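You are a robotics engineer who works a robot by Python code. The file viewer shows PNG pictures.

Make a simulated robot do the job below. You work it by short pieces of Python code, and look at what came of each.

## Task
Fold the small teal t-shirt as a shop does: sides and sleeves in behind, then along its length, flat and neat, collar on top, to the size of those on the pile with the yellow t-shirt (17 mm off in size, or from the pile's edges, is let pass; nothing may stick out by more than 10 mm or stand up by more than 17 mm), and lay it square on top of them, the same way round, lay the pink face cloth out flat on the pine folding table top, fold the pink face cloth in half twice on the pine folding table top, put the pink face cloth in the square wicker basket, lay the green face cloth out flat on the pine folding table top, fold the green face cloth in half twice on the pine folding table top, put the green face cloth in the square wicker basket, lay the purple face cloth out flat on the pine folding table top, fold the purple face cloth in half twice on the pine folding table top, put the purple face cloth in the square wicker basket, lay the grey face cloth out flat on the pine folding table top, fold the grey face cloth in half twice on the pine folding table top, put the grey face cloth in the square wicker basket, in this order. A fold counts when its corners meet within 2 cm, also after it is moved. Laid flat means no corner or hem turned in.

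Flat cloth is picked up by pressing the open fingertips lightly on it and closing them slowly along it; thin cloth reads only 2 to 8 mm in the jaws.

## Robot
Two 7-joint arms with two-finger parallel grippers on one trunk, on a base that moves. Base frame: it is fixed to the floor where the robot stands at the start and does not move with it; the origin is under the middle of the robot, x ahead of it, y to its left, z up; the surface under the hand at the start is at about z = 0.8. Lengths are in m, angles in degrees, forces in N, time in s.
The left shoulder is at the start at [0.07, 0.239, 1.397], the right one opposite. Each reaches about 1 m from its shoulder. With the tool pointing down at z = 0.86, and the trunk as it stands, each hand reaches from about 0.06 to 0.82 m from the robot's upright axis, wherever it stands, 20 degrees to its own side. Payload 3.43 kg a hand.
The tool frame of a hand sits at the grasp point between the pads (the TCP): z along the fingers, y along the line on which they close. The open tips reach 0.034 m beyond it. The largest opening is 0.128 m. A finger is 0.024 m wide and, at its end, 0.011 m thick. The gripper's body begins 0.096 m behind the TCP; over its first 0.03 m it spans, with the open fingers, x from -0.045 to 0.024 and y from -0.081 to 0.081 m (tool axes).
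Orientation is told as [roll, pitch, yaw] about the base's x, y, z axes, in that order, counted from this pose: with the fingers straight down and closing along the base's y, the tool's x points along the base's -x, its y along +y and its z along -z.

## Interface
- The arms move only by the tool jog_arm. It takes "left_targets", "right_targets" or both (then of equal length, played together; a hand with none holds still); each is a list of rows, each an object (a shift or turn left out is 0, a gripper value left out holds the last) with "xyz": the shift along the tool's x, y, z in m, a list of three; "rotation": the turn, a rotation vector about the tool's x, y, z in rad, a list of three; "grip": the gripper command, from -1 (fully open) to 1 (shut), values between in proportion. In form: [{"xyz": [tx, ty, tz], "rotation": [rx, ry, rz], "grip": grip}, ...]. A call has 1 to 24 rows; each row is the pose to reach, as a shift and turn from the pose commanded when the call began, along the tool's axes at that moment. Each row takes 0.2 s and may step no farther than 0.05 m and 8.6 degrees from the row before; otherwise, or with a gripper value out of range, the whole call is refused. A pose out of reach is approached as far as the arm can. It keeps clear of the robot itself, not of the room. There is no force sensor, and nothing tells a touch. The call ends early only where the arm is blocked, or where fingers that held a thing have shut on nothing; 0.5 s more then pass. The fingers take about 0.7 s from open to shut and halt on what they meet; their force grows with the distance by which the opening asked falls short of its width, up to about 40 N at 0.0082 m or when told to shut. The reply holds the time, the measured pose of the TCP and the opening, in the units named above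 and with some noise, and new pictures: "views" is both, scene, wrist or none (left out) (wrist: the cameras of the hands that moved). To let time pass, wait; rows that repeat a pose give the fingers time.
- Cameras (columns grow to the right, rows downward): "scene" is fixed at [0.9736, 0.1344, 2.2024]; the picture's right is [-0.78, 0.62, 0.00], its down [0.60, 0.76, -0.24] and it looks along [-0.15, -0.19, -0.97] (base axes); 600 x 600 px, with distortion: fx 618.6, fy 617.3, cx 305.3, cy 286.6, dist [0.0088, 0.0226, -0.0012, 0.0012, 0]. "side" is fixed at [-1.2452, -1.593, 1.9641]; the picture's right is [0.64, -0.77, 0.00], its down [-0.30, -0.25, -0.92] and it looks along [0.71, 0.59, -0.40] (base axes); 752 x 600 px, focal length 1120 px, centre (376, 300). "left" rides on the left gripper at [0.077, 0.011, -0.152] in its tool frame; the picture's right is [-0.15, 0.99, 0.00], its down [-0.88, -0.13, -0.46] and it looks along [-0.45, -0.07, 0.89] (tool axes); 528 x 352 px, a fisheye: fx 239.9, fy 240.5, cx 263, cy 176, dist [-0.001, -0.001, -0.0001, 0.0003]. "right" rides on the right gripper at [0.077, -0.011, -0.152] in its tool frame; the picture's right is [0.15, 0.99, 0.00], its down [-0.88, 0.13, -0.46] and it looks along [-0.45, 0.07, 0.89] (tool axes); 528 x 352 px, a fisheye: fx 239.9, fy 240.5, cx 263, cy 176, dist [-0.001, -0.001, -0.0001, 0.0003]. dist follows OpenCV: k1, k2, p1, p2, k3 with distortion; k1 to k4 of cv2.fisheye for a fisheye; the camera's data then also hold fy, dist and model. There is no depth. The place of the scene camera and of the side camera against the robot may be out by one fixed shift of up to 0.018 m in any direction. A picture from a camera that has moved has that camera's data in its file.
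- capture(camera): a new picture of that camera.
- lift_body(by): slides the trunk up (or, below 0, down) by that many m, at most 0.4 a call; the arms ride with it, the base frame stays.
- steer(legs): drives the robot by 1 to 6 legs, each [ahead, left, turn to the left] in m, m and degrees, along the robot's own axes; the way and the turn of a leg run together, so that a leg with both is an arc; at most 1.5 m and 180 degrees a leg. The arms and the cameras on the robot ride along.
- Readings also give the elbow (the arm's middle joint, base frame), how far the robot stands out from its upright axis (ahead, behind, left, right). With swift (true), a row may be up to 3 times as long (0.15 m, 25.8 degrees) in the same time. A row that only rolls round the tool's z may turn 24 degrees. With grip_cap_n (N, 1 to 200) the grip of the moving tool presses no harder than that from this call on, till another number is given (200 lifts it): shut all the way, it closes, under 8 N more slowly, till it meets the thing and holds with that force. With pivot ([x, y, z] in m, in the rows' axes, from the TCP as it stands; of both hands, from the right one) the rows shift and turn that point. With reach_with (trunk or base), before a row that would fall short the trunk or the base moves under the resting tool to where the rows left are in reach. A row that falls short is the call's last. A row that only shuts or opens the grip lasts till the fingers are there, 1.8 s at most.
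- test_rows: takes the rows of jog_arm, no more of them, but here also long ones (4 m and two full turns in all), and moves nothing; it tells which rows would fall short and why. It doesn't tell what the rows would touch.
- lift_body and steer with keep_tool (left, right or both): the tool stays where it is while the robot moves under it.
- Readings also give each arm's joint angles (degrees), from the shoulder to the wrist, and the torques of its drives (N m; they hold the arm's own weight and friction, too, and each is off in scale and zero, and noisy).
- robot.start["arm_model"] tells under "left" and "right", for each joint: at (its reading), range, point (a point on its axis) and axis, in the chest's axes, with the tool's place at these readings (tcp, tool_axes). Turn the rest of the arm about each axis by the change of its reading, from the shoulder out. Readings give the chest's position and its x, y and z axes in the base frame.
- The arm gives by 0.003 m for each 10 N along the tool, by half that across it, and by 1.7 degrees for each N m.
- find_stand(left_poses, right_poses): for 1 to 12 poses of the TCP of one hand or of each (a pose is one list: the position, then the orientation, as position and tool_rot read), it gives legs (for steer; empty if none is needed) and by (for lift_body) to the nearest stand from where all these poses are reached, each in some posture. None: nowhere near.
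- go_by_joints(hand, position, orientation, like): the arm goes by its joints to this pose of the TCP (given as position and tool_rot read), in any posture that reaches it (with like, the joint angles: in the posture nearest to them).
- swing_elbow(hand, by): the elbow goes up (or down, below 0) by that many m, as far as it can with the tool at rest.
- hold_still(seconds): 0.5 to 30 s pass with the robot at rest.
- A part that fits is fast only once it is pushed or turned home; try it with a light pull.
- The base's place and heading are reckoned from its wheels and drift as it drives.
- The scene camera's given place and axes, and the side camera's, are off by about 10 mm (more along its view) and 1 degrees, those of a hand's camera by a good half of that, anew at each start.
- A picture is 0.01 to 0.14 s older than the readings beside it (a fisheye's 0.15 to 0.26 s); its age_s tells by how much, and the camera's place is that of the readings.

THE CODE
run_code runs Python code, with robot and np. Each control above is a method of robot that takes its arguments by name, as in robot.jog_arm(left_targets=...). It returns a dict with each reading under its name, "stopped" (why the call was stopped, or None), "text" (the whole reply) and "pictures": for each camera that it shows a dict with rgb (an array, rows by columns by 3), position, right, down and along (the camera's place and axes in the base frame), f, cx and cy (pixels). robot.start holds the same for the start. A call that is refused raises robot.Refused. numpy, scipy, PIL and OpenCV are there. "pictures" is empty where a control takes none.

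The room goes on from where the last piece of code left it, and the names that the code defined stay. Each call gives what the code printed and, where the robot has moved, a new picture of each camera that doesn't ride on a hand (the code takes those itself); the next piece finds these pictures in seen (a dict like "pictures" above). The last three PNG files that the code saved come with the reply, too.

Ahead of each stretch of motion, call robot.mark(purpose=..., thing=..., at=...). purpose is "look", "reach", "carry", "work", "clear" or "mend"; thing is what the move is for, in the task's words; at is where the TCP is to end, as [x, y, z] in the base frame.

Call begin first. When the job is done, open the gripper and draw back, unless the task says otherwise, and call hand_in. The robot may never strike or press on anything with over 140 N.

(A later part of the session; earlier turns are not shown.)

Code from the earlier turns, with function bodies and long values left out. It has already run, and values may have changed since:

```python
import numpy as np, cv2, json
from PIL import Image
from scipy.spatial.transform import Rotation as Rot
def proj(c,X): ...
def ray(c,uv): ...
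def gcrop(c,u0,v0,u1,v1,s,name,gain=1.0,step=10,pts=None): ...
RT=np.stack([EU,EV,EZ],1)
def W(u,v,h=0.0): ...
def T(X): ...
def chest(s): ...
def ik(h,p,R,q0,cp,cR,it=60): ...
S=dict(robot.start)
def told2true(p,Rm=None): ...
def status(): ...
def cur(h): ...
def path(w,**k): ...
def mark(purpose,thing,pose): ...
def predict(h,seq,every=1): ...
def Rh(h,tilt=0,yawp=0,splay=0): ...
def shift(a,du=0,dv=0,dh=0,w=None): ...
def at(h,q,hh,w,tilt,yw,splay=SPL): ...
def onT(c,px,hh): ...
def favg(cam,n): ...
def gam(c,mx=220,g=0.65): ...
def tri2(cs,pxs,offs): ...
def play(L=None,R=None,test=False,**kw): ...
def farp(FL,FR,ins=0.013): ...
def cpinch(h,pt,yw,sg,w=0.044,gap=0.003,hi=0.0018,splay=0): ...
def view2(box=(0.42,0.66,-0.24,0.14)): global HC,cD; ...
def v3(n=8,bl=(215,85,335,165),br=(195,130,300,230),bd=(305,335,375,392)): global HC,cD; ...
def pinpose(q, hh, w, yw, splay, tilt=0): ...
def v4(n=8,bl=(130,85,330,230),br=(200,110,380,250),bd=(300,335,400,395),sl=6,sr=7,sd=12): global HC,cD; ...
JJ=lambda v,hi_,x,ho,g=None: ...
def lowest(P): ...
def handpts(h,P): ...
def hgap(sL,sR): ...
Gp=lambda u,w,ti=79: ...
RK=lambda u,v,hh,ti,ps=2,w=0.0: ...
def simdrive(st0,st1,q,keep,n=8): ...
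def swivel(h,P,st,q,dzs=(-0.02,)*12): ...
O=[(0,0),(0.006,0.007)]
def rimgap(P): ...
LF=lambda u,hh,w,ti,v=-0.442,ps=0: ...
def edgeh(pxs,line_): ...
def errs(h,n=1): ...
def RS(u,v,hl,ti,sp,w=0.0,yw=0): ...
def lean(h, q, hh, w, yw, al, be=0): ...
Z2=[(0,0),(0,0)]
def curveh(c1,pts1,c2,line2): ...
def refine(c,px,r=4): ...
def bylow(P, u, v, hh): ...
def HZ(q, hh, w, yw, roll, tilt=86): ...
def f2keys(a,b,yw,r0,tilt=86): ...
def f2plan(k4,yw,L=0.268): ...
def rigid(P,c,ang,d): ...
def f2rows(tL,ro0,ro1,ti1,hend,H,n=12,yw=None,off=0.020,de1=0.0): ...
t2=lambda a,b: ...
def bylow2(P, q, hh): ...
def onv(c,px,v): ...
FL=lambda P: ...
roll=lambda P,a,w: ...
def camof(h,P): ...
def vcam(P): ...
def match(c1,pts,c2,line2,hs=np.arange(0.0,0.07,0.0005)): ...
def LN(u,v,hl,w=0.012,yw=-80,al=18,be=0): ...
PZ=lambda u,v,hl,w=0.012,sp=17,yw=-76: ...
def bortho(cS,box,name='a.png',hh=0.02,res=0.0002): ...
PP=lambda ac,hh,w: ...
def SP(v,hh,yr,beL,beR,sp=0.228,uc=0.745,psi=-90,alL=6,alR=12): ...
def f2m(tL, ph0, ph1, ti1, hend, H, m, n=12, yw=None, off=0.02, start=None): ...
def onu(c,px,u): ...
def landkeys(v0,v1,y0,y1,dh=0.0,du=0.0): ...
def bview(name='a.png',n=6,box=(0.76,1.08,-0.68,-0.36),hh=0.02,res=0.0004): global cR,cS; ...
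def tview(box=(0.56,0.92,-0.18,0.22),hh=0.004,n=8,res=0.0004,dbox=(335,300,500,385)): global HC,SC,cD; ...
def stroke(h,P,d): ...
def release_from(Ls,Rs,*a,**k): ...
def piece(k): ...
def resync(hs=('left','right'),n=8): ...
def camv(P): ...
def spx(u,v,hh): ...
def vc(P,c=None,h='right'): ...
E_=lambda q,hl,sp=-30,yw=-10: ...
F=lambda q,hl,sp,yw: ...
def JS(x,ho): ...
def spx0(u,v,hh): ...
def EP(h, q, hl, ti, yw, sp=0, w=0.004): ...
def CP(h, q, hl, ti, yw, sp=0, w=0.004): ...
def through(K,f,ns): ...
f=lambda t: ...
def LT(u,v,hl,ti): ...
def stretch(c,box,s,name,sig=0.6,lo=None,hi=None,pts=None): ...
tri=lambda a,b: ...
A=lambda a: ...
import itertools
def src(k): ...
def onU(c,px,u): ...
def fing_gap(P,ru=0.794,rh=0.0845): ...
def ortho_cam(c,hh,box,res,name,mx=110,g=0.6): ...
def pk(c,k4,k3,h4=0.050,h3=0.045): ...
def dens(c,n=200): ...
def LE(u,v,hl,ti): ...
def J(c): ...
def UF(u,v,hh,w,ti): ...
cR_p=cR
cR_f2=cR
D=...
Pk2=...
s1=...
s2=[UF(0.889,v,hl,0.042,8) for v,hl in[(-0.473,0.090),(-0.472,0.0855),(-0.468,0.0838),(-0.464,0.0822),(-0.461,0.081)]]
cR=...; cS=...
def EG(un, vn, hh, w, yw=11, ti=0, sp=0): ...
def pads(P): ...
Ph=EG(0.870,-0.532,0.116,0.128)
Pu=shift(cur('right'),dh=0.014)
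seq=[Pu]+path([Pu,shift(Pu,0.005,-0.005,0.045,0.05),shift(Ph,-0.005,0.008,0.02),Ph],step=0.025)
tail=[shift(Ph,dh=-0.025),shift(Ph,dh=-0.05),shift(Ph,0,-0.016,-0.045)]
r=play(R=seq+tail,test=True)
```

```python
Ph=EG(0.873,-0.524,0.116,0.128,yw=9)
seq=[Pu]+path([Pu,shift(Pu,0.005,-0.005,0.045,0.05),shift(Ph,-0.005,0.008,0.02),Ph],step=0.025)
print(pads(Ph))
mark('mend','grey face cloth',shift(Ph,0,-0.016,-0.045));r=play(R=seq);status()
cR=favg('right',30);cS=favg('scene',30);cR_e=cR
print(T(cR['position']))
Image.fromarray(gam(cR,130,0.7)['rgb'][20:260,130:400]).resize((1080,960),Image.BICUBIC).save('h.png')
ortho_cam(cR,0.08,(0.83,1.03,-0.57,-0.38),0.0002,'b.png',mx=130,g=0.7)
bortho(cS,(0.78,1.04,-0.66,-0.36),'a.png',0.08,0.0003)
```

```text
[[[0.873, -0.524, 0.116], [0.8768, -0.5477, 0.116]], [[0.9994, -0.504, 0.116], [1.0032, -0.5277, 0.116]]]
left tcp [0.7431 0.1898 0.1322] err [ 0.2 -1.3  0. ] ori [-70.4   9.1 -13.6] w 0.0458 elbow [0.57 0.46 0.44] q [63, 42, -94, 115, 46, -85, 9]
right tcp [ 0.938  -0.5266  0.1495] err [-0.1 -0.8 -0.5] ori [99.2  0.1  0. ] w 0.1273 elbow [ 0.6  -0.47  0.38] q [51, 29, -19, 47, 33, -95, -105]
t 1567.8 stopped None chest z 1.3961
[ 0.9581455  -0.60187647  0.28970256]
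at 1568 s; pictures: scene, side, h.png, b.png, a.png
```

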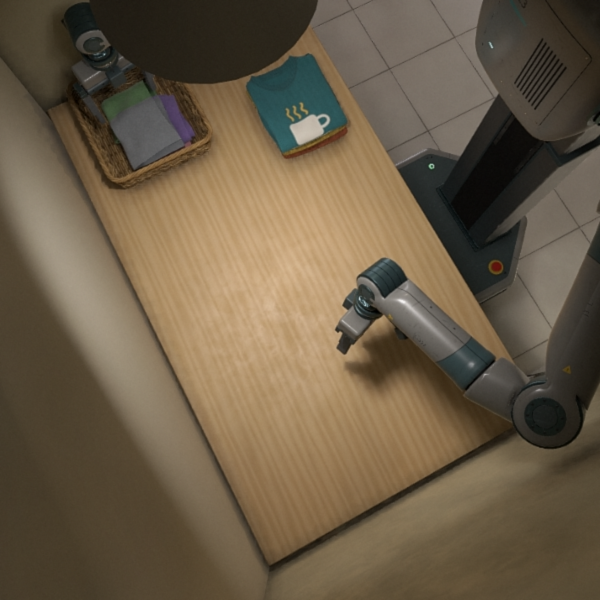

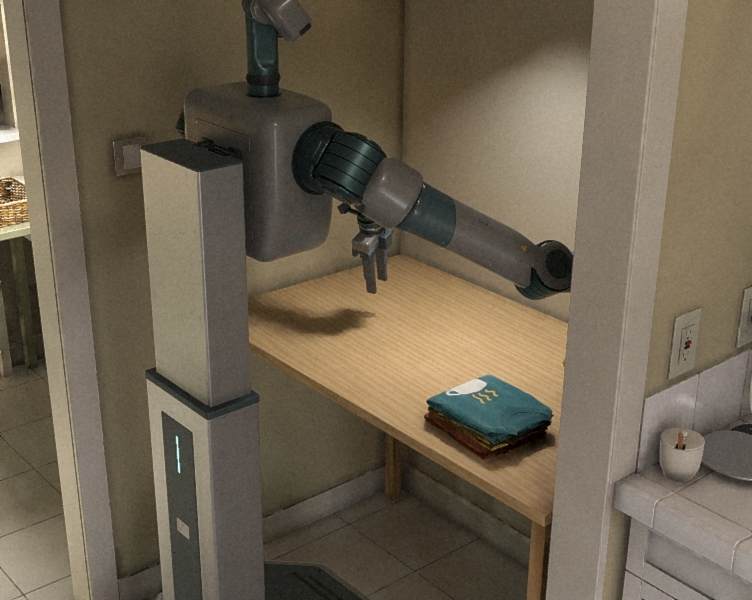

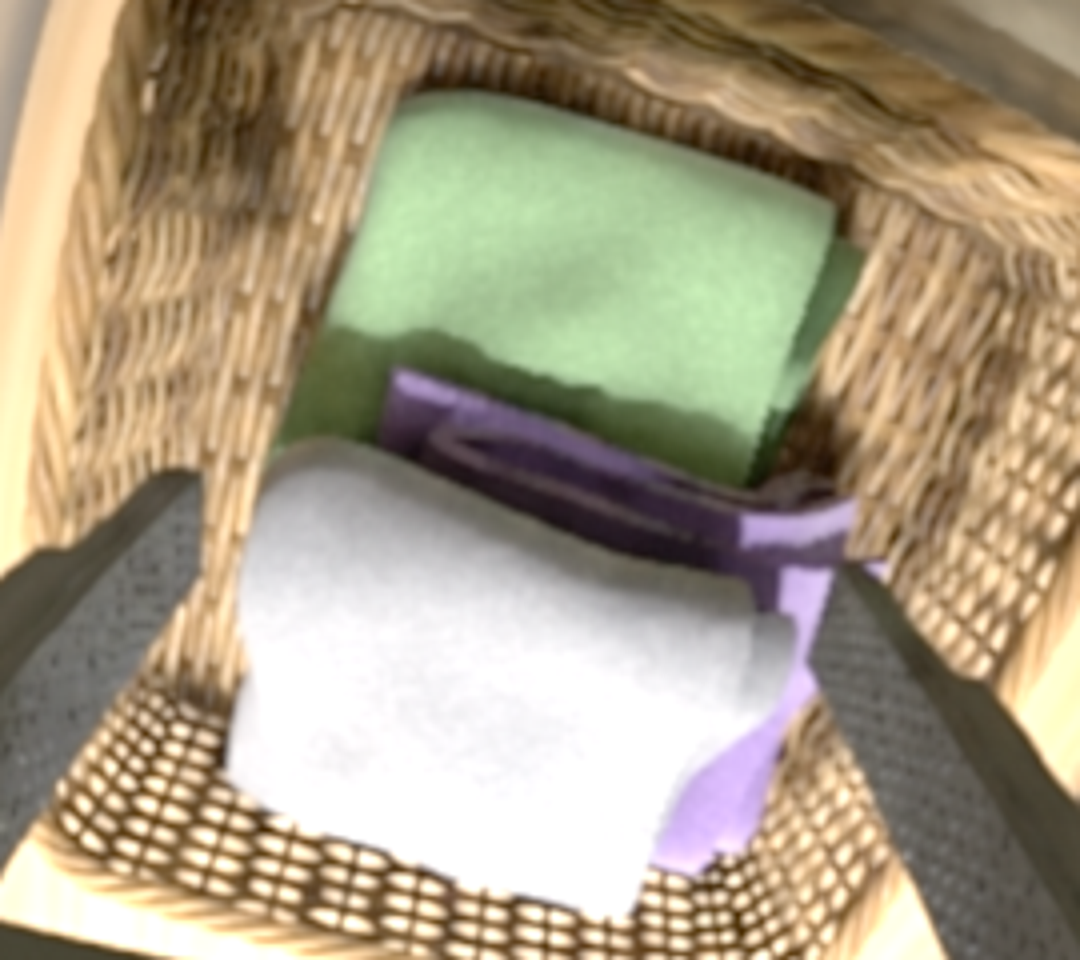

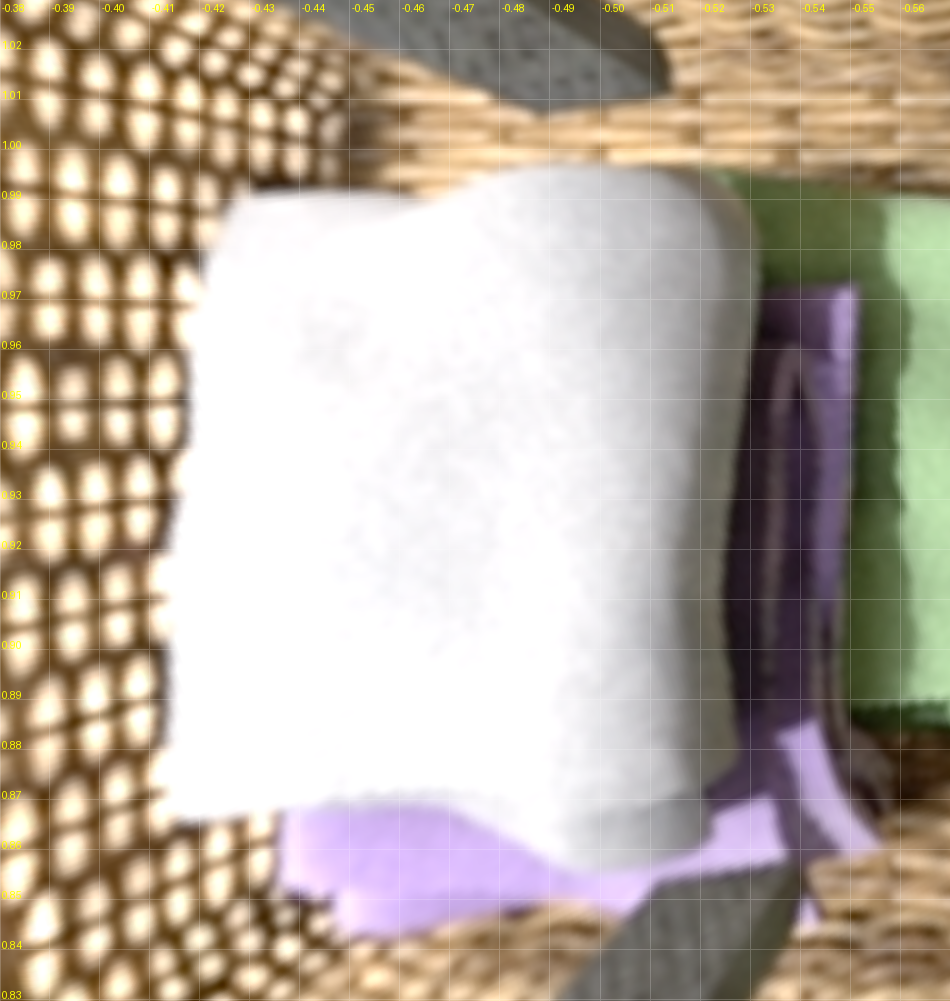

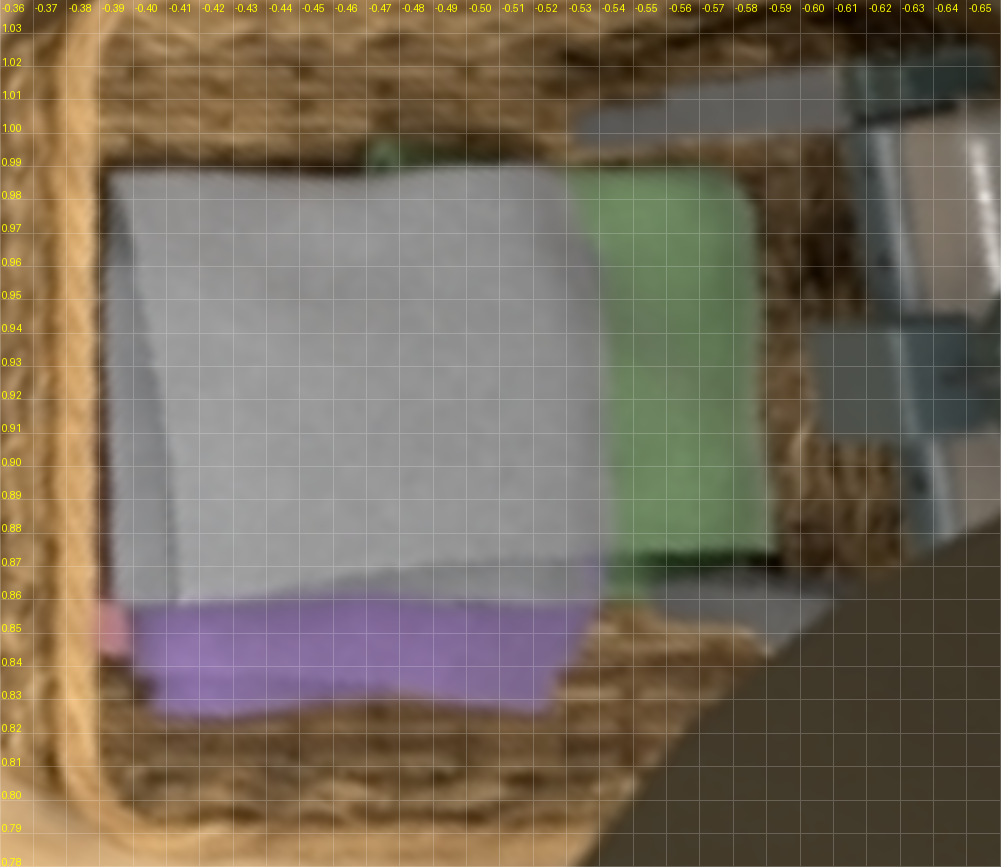

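```python
cR=favg('right',60);cR_e=cR
gcrop(gam(cR,60,0.6),295,120,360,175,16,'a.png',step=5)
gcrop(gam(cR,80,0.6),215,100,300,165,12,'b.png',step=5)
ortho_cam(cR,0.045,(0.81,0.99,-0.58,-0.50),0.00016,'c.png',mx=60,g=0.6)
```

```text
at 1568 s; pictures: a.png, b.png, c.png
```

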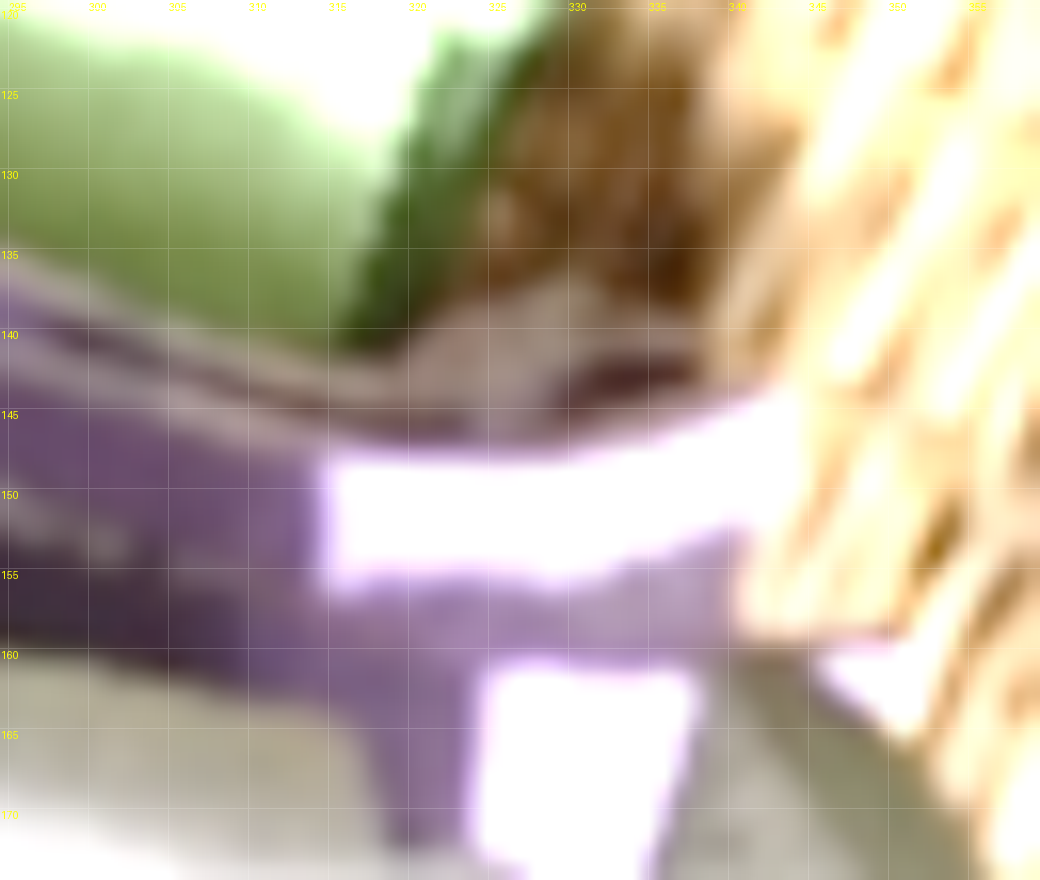

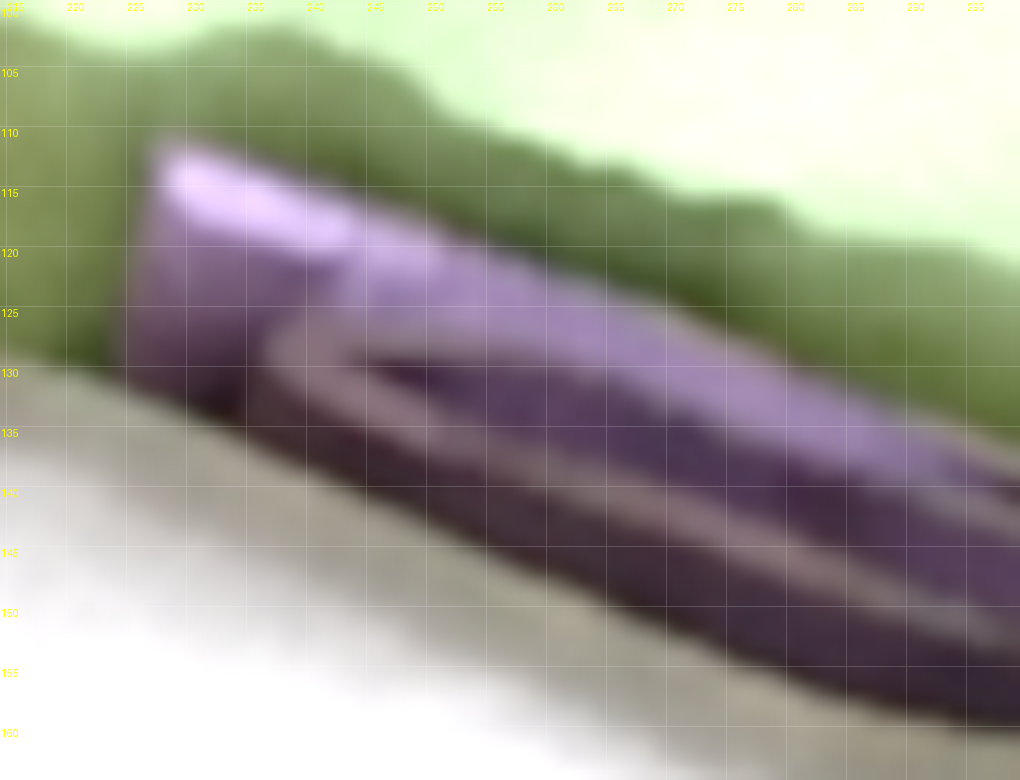

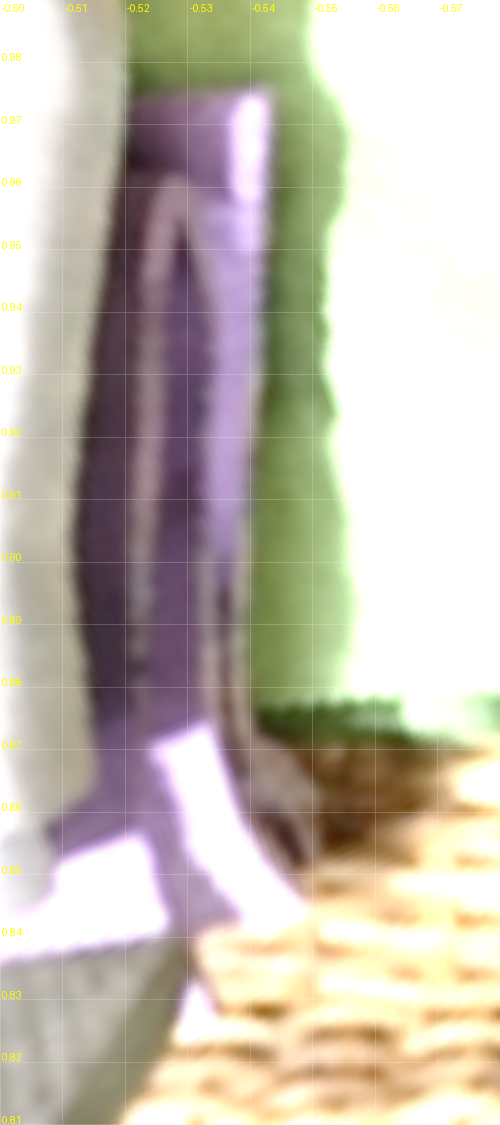

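```python
gcrop(gam(cR_e,170,0.7),310,128,360,170,20,'a.png',step=2)
gcrop(gam(cR_e,45,0.8),310,128,360,156,20,'b.png',step=2)
gcrop(gam(cR_p,70,0.7),280,30,335,80,16,'c.png',step=5)
print('k3',tri2([cR_e,cR_p],[A((343,144)),A((315,47.5))],Z2),'k4',tri2([cR_e,cR_p],[A((352,160)),A((328.5,64.5))],Z2))
def onV(c,px,v):
    p=T(c['position']);d=T(c['position']+ray(c,A(px))[0])-p;return (p+d*(v-p[1])/d[1]).round(4)
for p_ in[(300,138),(315,143),(321,143),(330,137.5),(338,141),(326,146)]: print(p_,[onT(cR_e,A(p_),h_).round(4).tolist() for h_ in(0.015,0.025,0.035,0.045)])
print('pink lowest corner/edge',proj(cR_e,np.array([W(0.837,-0.536,0.012),W(0.85,-0.535,0.012),W(0.865,-0.534,0.012)])).round(1))
```

```text
k3 (array([ 0.8418, -0.546 ,  0.0361]), [0.001, 0.001]) k4 (array([ 0.8284, -0.5339,  0.0474]), [0.0018, 0.0018])
(300, 138) [[0.8866, -0.531, 0.015], [0.8892, -0.5335, 0.025], [0.8918, -0.5361, 0.035], [0.8944, -0.5387, 0.045]]
(315, 143) [[0.8665, -0.5311, 0.015], [0.8698, -0.5337, 0.025], [0.8731, -0.5363, 0.035], [0.8765, -0.5388, 0.045]]
(321, 143) [[0.8592, -0.5336, 0.015], [0.8628, -0.5361, 0.025], [0.8664, -0.5386, 0.035], [0.87, -0.5411, 0.045]]
(330, 137.5) [[0.8512, -0.5441, 0.015], [0.8551, -0.5462, 0.025], [0.859, -0.5483, 0.035], [0.8629, -0.5504, 0.045]]
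(338, 141) [[0.8394, -0.5435, 0.015], [0.8438, -0.5456, 0.025], [0.8481, -0.5477, 0.035], [0.8524, -0.5499, 0.045]]
(326, 146) [[0.8516, -0.5322, 0.015], [0.8554, -0.5347, 0.025], [0.8593, -0.5372, 0.035], [0.8632, -0.5398, 0.045]]
pink lowest corner/edge [[336.6 146.1]
 [327.4 143.5]
 [316.4 140.5]]
at 1568 s; pictures: a.png, b.png, c.png
```

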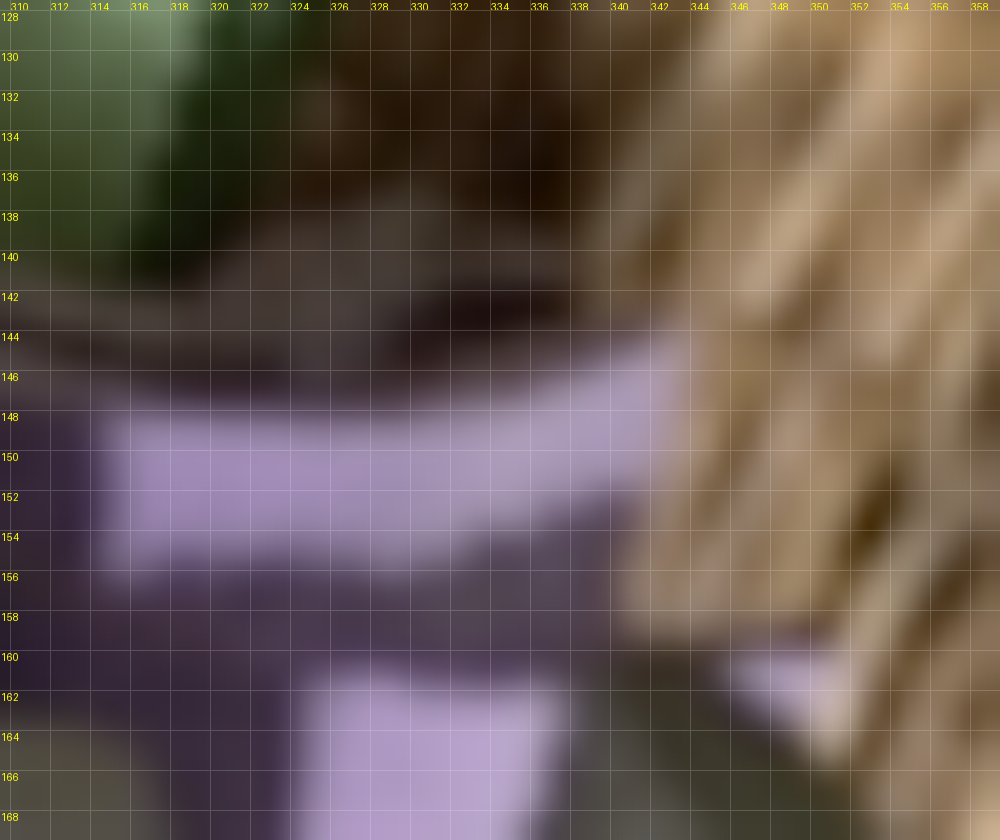

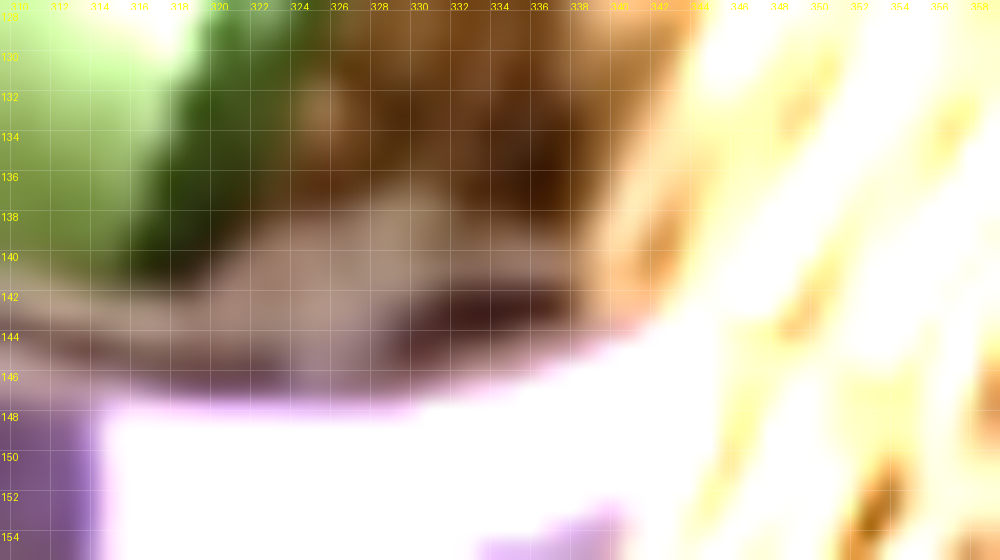

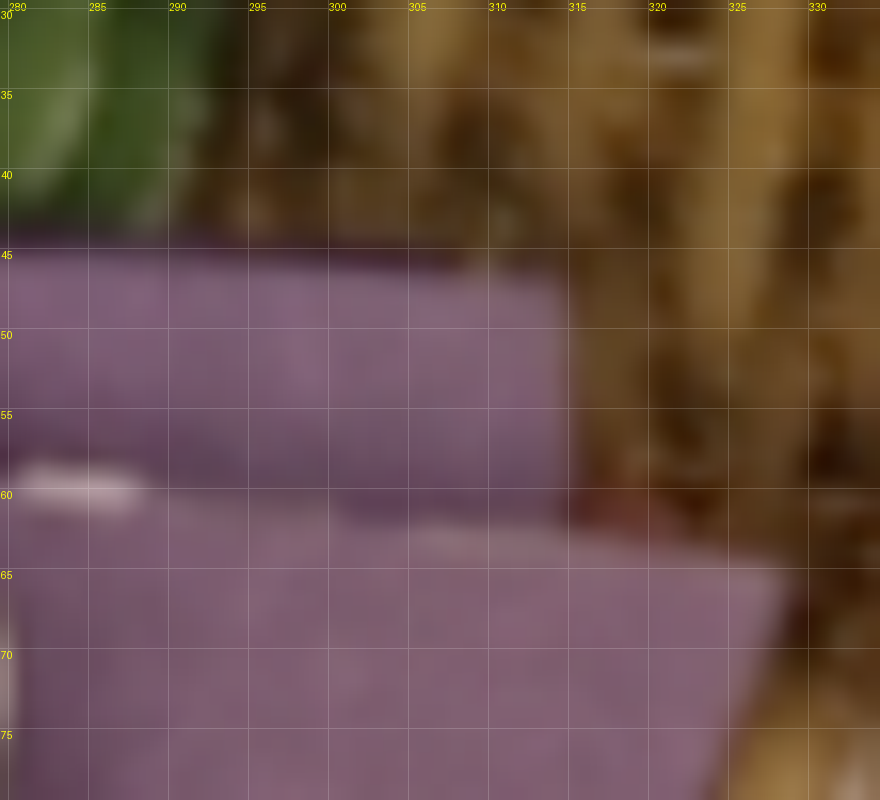

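```python
print(np.round(robot.start['arm_model']['right']['range']).tolist())
def TG(u,v,hh,w,roll=0,yw=0,ti=0,z=0.022):
    # end grip: the pad point (z beyond the TCP) at u,v,hh; roll>0 leans the wrist to the left (about the closing axis)
    R=Rh('right',ti,yw,0);R=R@Rot.from_euler('y',roll*SG,degrees=True).as_matrix()
    return (W(u,v,hh)-R@np.array([0,0,z]),R,w)
SG=1;d=RT.T@TG(0.9,-0.5,0.1,0.1,30)[1][:,2];SG=1 if d[1]<0 else -1;print(SG,RT.T@TG(0.9,-0.5,0.1,0.1,30)[1][:,2])
Pg=EG(0.8728,-0.512,0.069,0.128,yw=3);pc=T(Pg[0]+Pg[1]@np.array([0,0,0.022]));print(pads(Pg),pc)
K=[(pc[0],pc[1],pc[2],0),(pc[0],-0.515,0.11,16),(pc[0],-0.50,0.15,33),(0.93,-0.485,0.19,46),(0.925,-0.47,0.228,52),(0.91,-0.36,0.235,52),(0.89,-0.22,0.19,52),(0.88,-0.16,0.125,52),(0.88,-0.20,0.08,38),(0.88,-0.235,0.045,18),(0.88,-0.25,0.02,0)]
seq=path([TG(u,v,h_,0.108,ro,3) for u,v,h_,ro in K],step=0.03,ang=6)
cp,cRR=chest(S);cp,cRR=told2true(cp,cRR);q=np.array(S['right_joint angles'],float)
for P in seq[::2]:
    q,e,el=ik('right',P[0],P[1],q,cp,cRR);print(T(P[0]).round(3),q.round().astype(int).tolist(),round(e,4),T(el).round(2))
r=play(R=[Pg]+seq,test=True)
```

```text
[[-66.0, 170.0], [-23.0, 147.0], [-147.0, 147.0], [20.0, 144.0], [-164.0, 164.0], [-115.0, 115.0], [-172.0, 172.0]]
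1 [-1.02616870e-16 -5.00000000e-01 -8.66025404e-01]
[[[0.8728, -0.512, 0.069], [0.8741, -0.536, 0.069]], [[1.0006, -0.5053, 0.069], [1.0019, -0.5293, 0.069]]] [ 0.93734032 -0.52063405  0.081     ]
[ 0.937 -0.518  0.108] [51, 26, -20, 42, 29, -89, -99] 0.0001 [ 0.6  -0.45  0.37]
[ 0.937 -0.509  0.129] [48, 26, -26, 53, 21, -94, -91] 0.0 [ 0.6  -0.45  0.36]
[ 0.937 -0.496  0.154] [48, 25, -32, 59, 13, -99, -85] 0.0002 [ 0.6  -0.44  0.35]
[ 0.934 -0.481  0.183] [49, 23, -38, 63, 5, -106, -81] 0.0001 [ 0.6  -0.43  0.35]
[ 0.926 -0.46   0.226] [50, 22, -45, 68, -3, -114, -79] 0.0001 [ 0.61 -0.42  0.36]
[ 0.918 -0.407  0.244] [43, 7, -22, 71, -34, -115, -96] 0.0 [ 0.6  -0.32  0.31]
[ 0.91  -0.349  0.243] [42, -1, -18, 71, -45, -115, -98] 0.0002 [ 0.59 -0.26  0.3 ]
[ 0.902 -0.292  0.232] [41, -8, -16, 68, -51, -114, -96] 0.0 [ 0.58 -0.21  0.3 ]
[ 0.894 -0.237  0.213] [41, -12, -18, 63, -52, -114, -90] 0.0001 [ 0.58 -0.18  0.3 ]
[ 0.886 -0.187  0.184] [41, -17, -18, 54, -52, -113, -83] 0.0001 [ 0.57 -0.14  0.31]
[ 0.88  -0.155  0.137] [42, -20, -16, 45, -51, -108, -75] 0.0001 [ 0.57 -0.12  0.32]
[ 0.879 -0.184  0.1  ] [37, -16, -11, 55, -43, -103, -80] 0.0 [ 0.55 -0.15  0.29]
[ 0.879 -0.211  0.079] [35, -14, -5, 62, -35, -101, -86] 0.0 [ 0.54 -0.18  0.28]
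[ 0.88  -0.231  0.062] [34, -11, 2, 66, -26, -99, -92] 0.0001 [ 0.54 -0.2   0.27]
[ 0.88  -0.246  0.046] [34, -9, 9, 66, -16, -98, -98] 0.0001 [ 0.54 -0.22  0.26]
test 31 rows: every row is in reach
at 1568 s; pictures: scene, side
```

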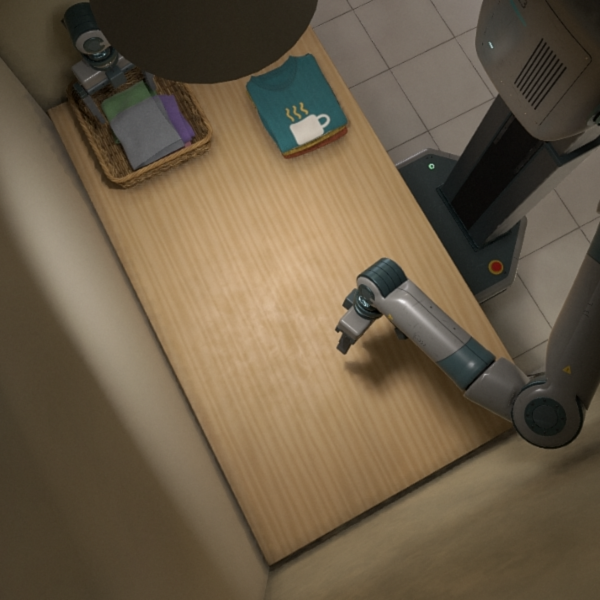

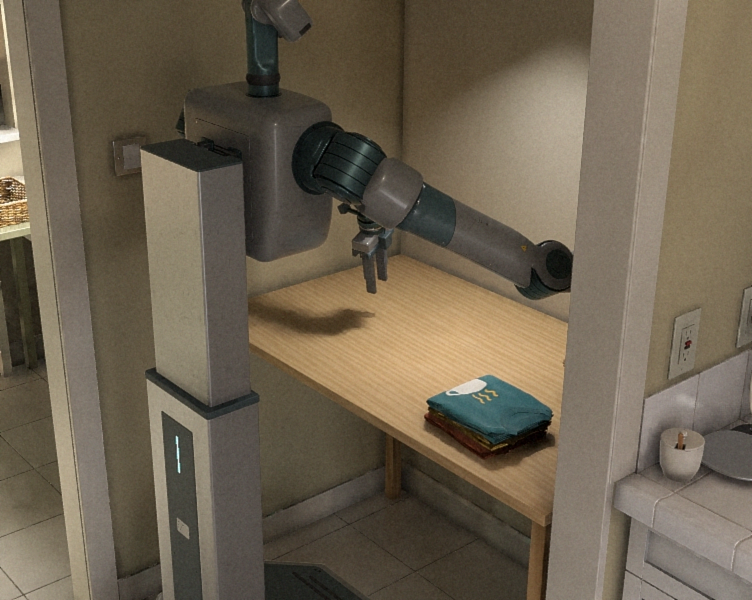

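```python
Pg=EG(0.8725,-0.512,0.069,0.128,yw=3)
seq=path([cur('right'),shift(Pg,dh=0.040)],step=0.012)+[shift(Pg,dh=0.027),shift(Pg,dh=0.014),shift(Pg,dh=0.004),Pg]+[shift(Pg,-0.001,w=0.120),shift(Pg,-0.0015,w=0.113),shift(Pg,-0.0015,w=0.109),shift(Pg,-0.0015,w=0.109)]
print(len(seq));predict('right',seq)
mark('mend','grey face cloth',seq[-1]);r=play(R=seq,grip_cap_n=25);status()
cR=favg('right',30);cS=favg('scene',30);cR_e2=cR
Image.fromarray(gam(cR,130,0.7)['rgb'][20:260,130:400]).resize((1080,960),Image.BICUBIC).save('h.png')
bortho(cS,(0.78,1.04,-0.66,-0.36),'a.png',0.08,0.0003)
```

```text
9
right elbow v range -0.47 -0.45 h min 0.38 end [ 0.61 -0.46  0.38] q [51, 26, -19, 39, 31, -88, -101] res 0.0001
left tcp [0.7434 0.1899 0.132 ] err [ 0.5 -1.1 -0.2] ori [-70.4   9.1 -13.6] w 0.0458 elbow [0.58 0.46 0.44] q [63, 42, -94, 115, 46, -85, 9]
right tcp [ 0.9359 -0.5204  0.1023] err [ 0.4  0.3 -0.7] ori [92.9 -0.2  0.3] w 0.1087 elbow [ 0.6  -0.46  0.37] q [50, 26, -19, 41, 31, -89, -100]
t 1570.1 stopped None chest z 1.3961
at 1570 s; pictures: scene, side, h.png, a.png
```

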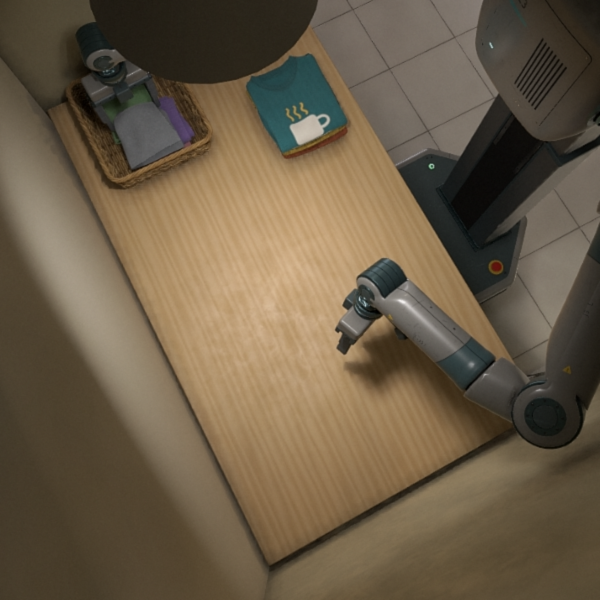

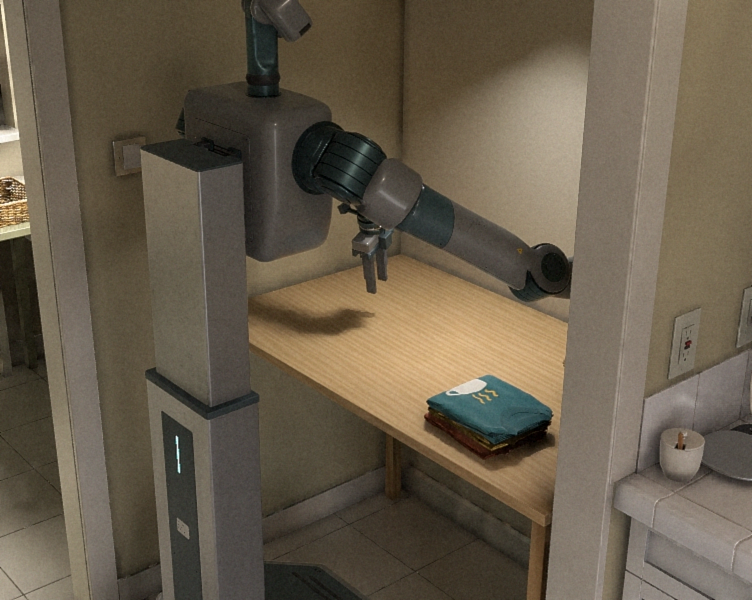

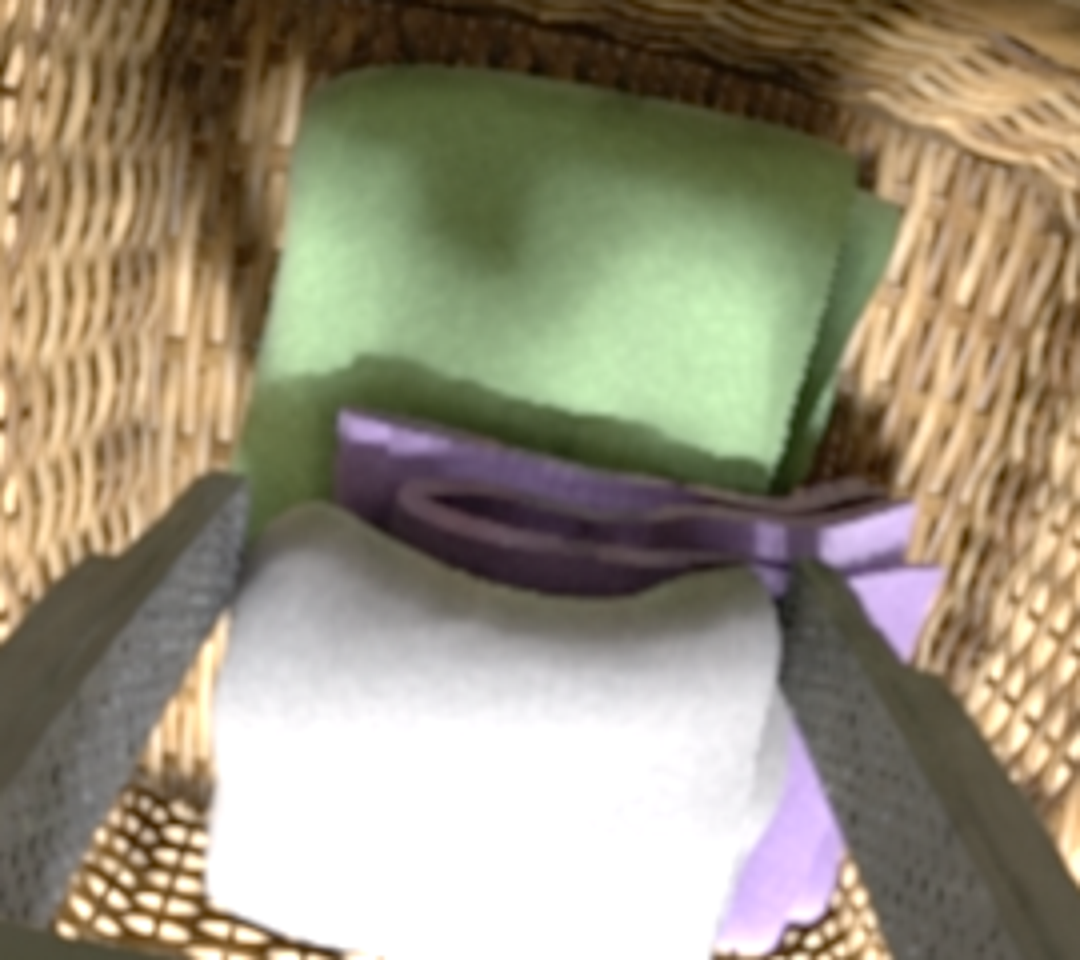

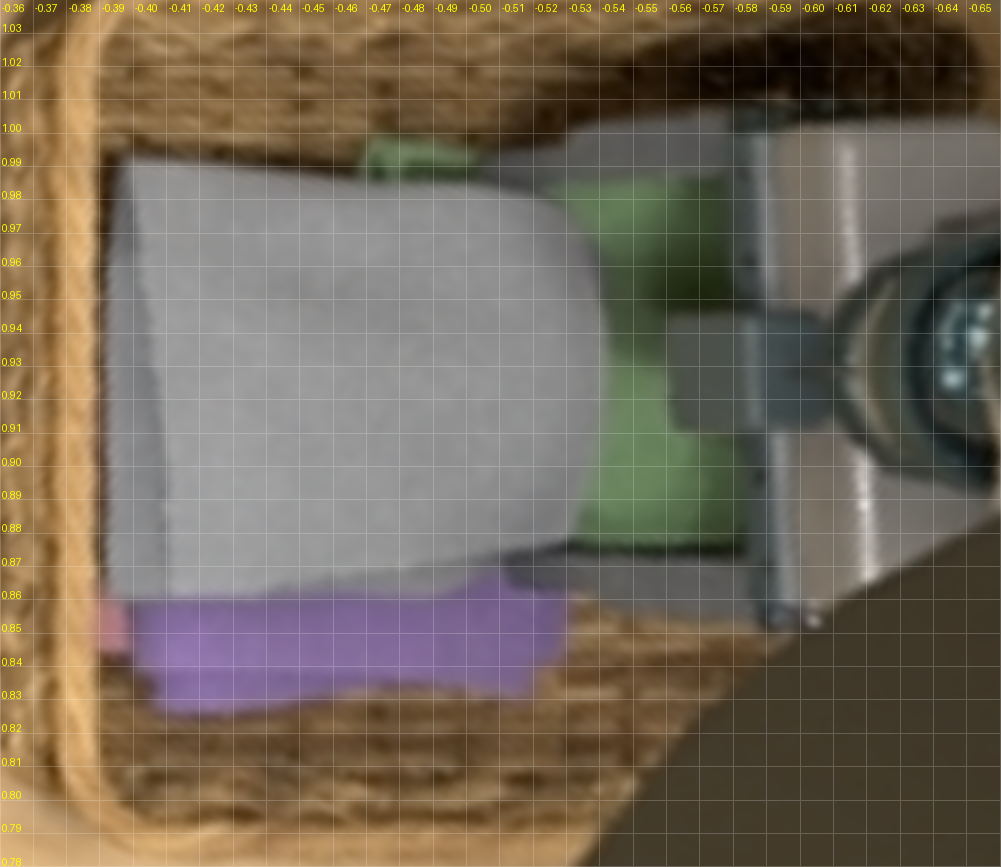

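```python
gcrop(gam(cR,70,0.65),315,125,375,175,14,'c.png',step=5)
P0=cur('right');pc=T(P0[0]+P0[1]@np.array([0,0,0.022]));print(pc)
K=[(pc[0],pc[1],pc[2],0),(pc[0],-0.518,0.10,9),(pc[0],-0.511,0.126,21)]
seq=path([TG(u,v,h_,0.109,ro,3) for u,v,h_,ro in K],step=0.012,ang=5)
print(len(seq));predict('right',seq)
mark('mend','grey face cloth',TG(0.88,-0.25,0.02,0.109,0,25));r=play(R=seq,grip_cap_n=25);status()
cR=favg('right',20);cS=favg('scene',20)
Image.fromarray(gam(cR,130,0.7)['rgb'][20:290,130:400]).resize((1080,1080),Image.BICUBIC).save('h.png')
bortho(cS,(0.78,1.04,-0.66,-0.36),'a.png',0.08,0.0003)
```

```text
[ 0.93554032 -0.52063405  0.081     ]
6
right elbow v range -0.46 -0.45 h min 0.36 end [ 0.59 -0.45  0.36] q [48, 26, -29, 57, 17, -98, -87] res 0.0
left tcp [0.7434 0.1899 0.132 ] err [ 0.5 -1.1 -0.2] ori [-70.4   9.1 -13.6] w 0.0458 elbow [0.58 0.46 0.44] q [63, 42, -94, 115, 46, -85, 9]
right tcp [ 0.9351 -0.5032  0.1464] err [-0.  -0.  -0.1] ori [ 93.3 -20.8  -1.2] w 0.1087 elbow [ 0.59 -0.45  0.35] q [47, 26, -29, 60, 17, -99, -87]
t 1571.9 stopped None chest z 1.396
at 1572 s; pictures: scene, side, c.png, h.png, a.png
```

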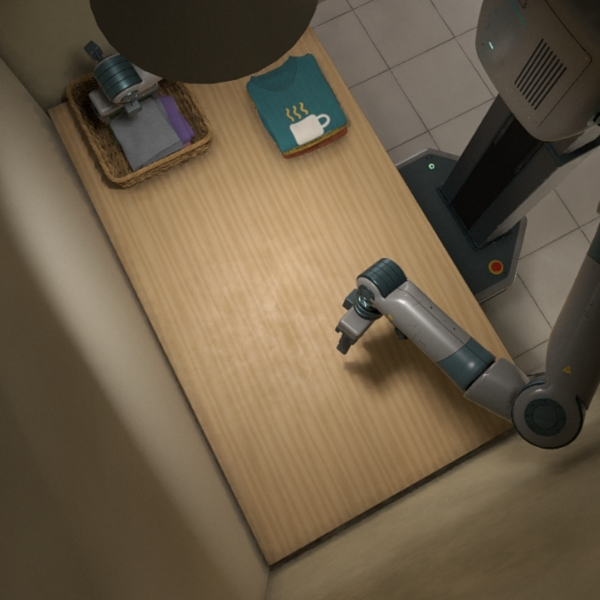

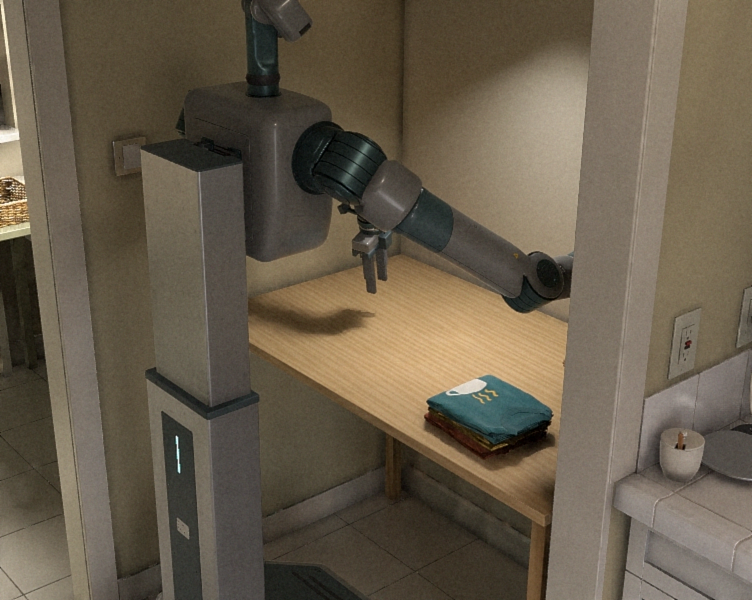

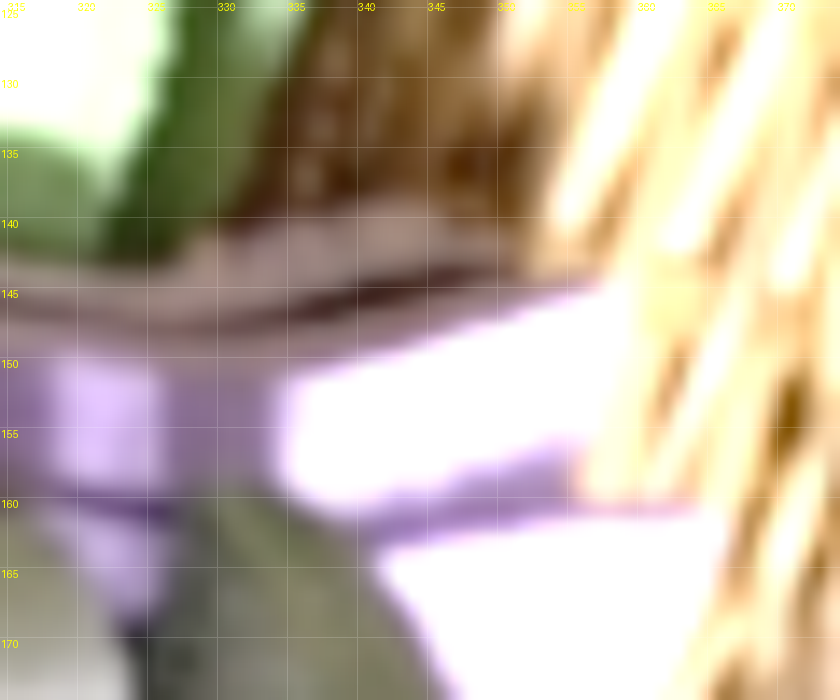

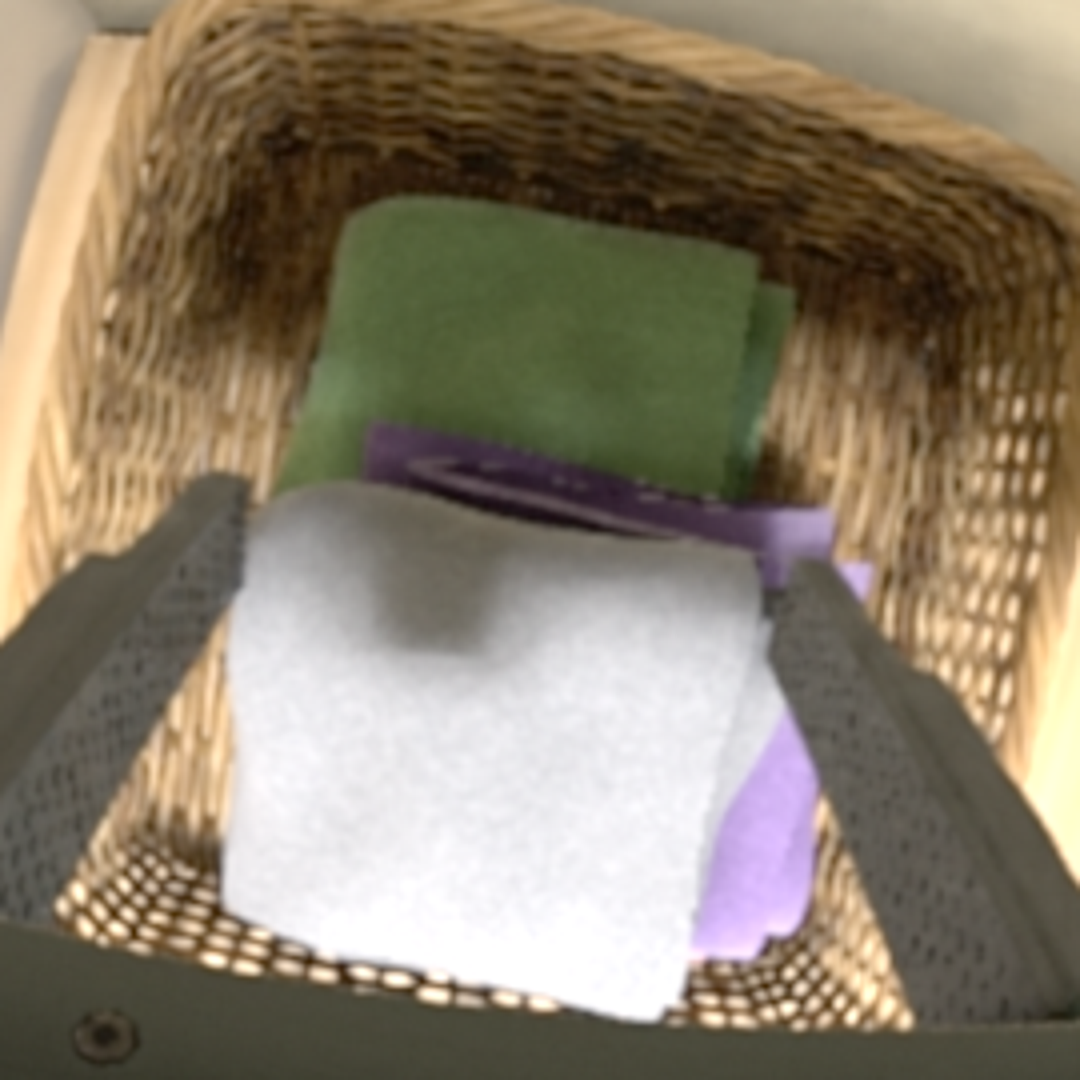

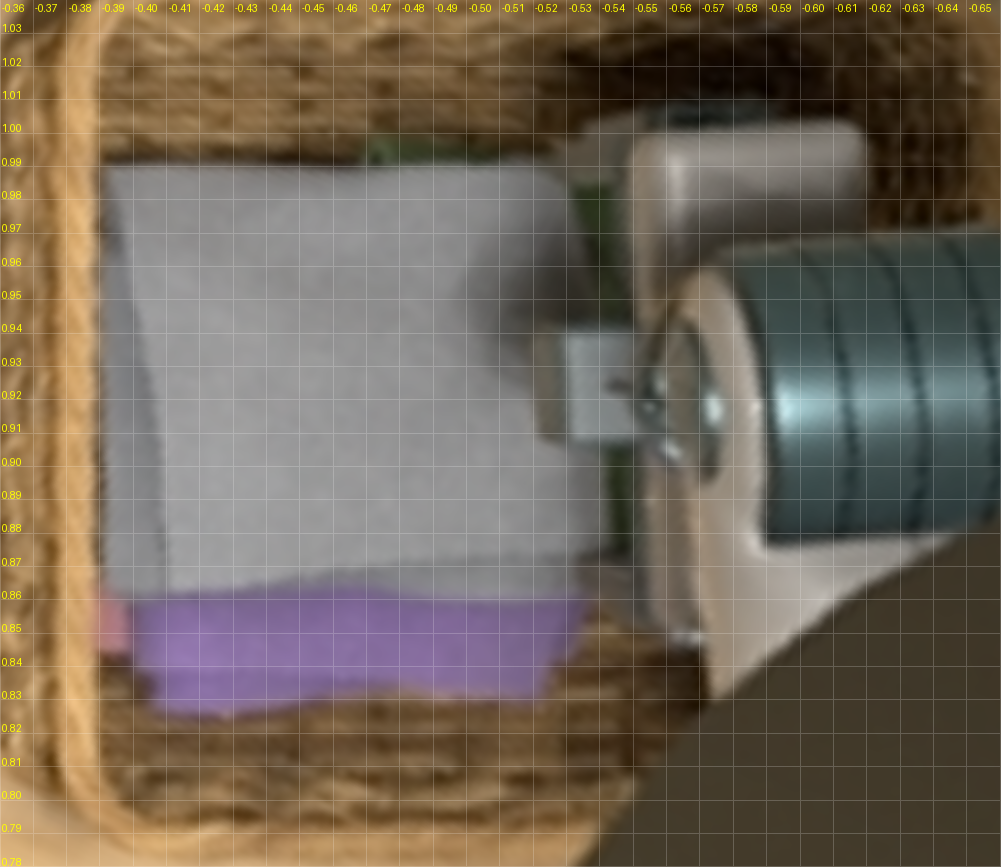

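```python
cR=favg('right',50);cR_e3=cR
print(T(cR['position']))
ortho_cam(cR_e,0.05,(0.81,0.99,-0.575,-0.505),0.00017,'a.png',mx=70,g=0.6)
ortho_cam(cR_e2,0.05,(0.81,0.99,-0.575,-0.505),0.00017,'b.png',mx=70,g=0.6)
ortho_cam(cR_e3,0.05,(0.81,0.99,-0.575,-0.505),0.00017,'c.png',mx=70,g=0.6)
I=[Image.open(n) for n in('a.png','b.png','c.png')];M=Image.new('RGB',(sum(i.size[0] for i in I),I[0].size[1]))
x=0
for i in I: M.paste(i,(x,0));x+=i.size[0]
M.save('d.png')
```

```text
[ 0.94445044 -0.52527569  0.3043481 ]
at 1572 s; pictures: b.png, c.png, d.png
```

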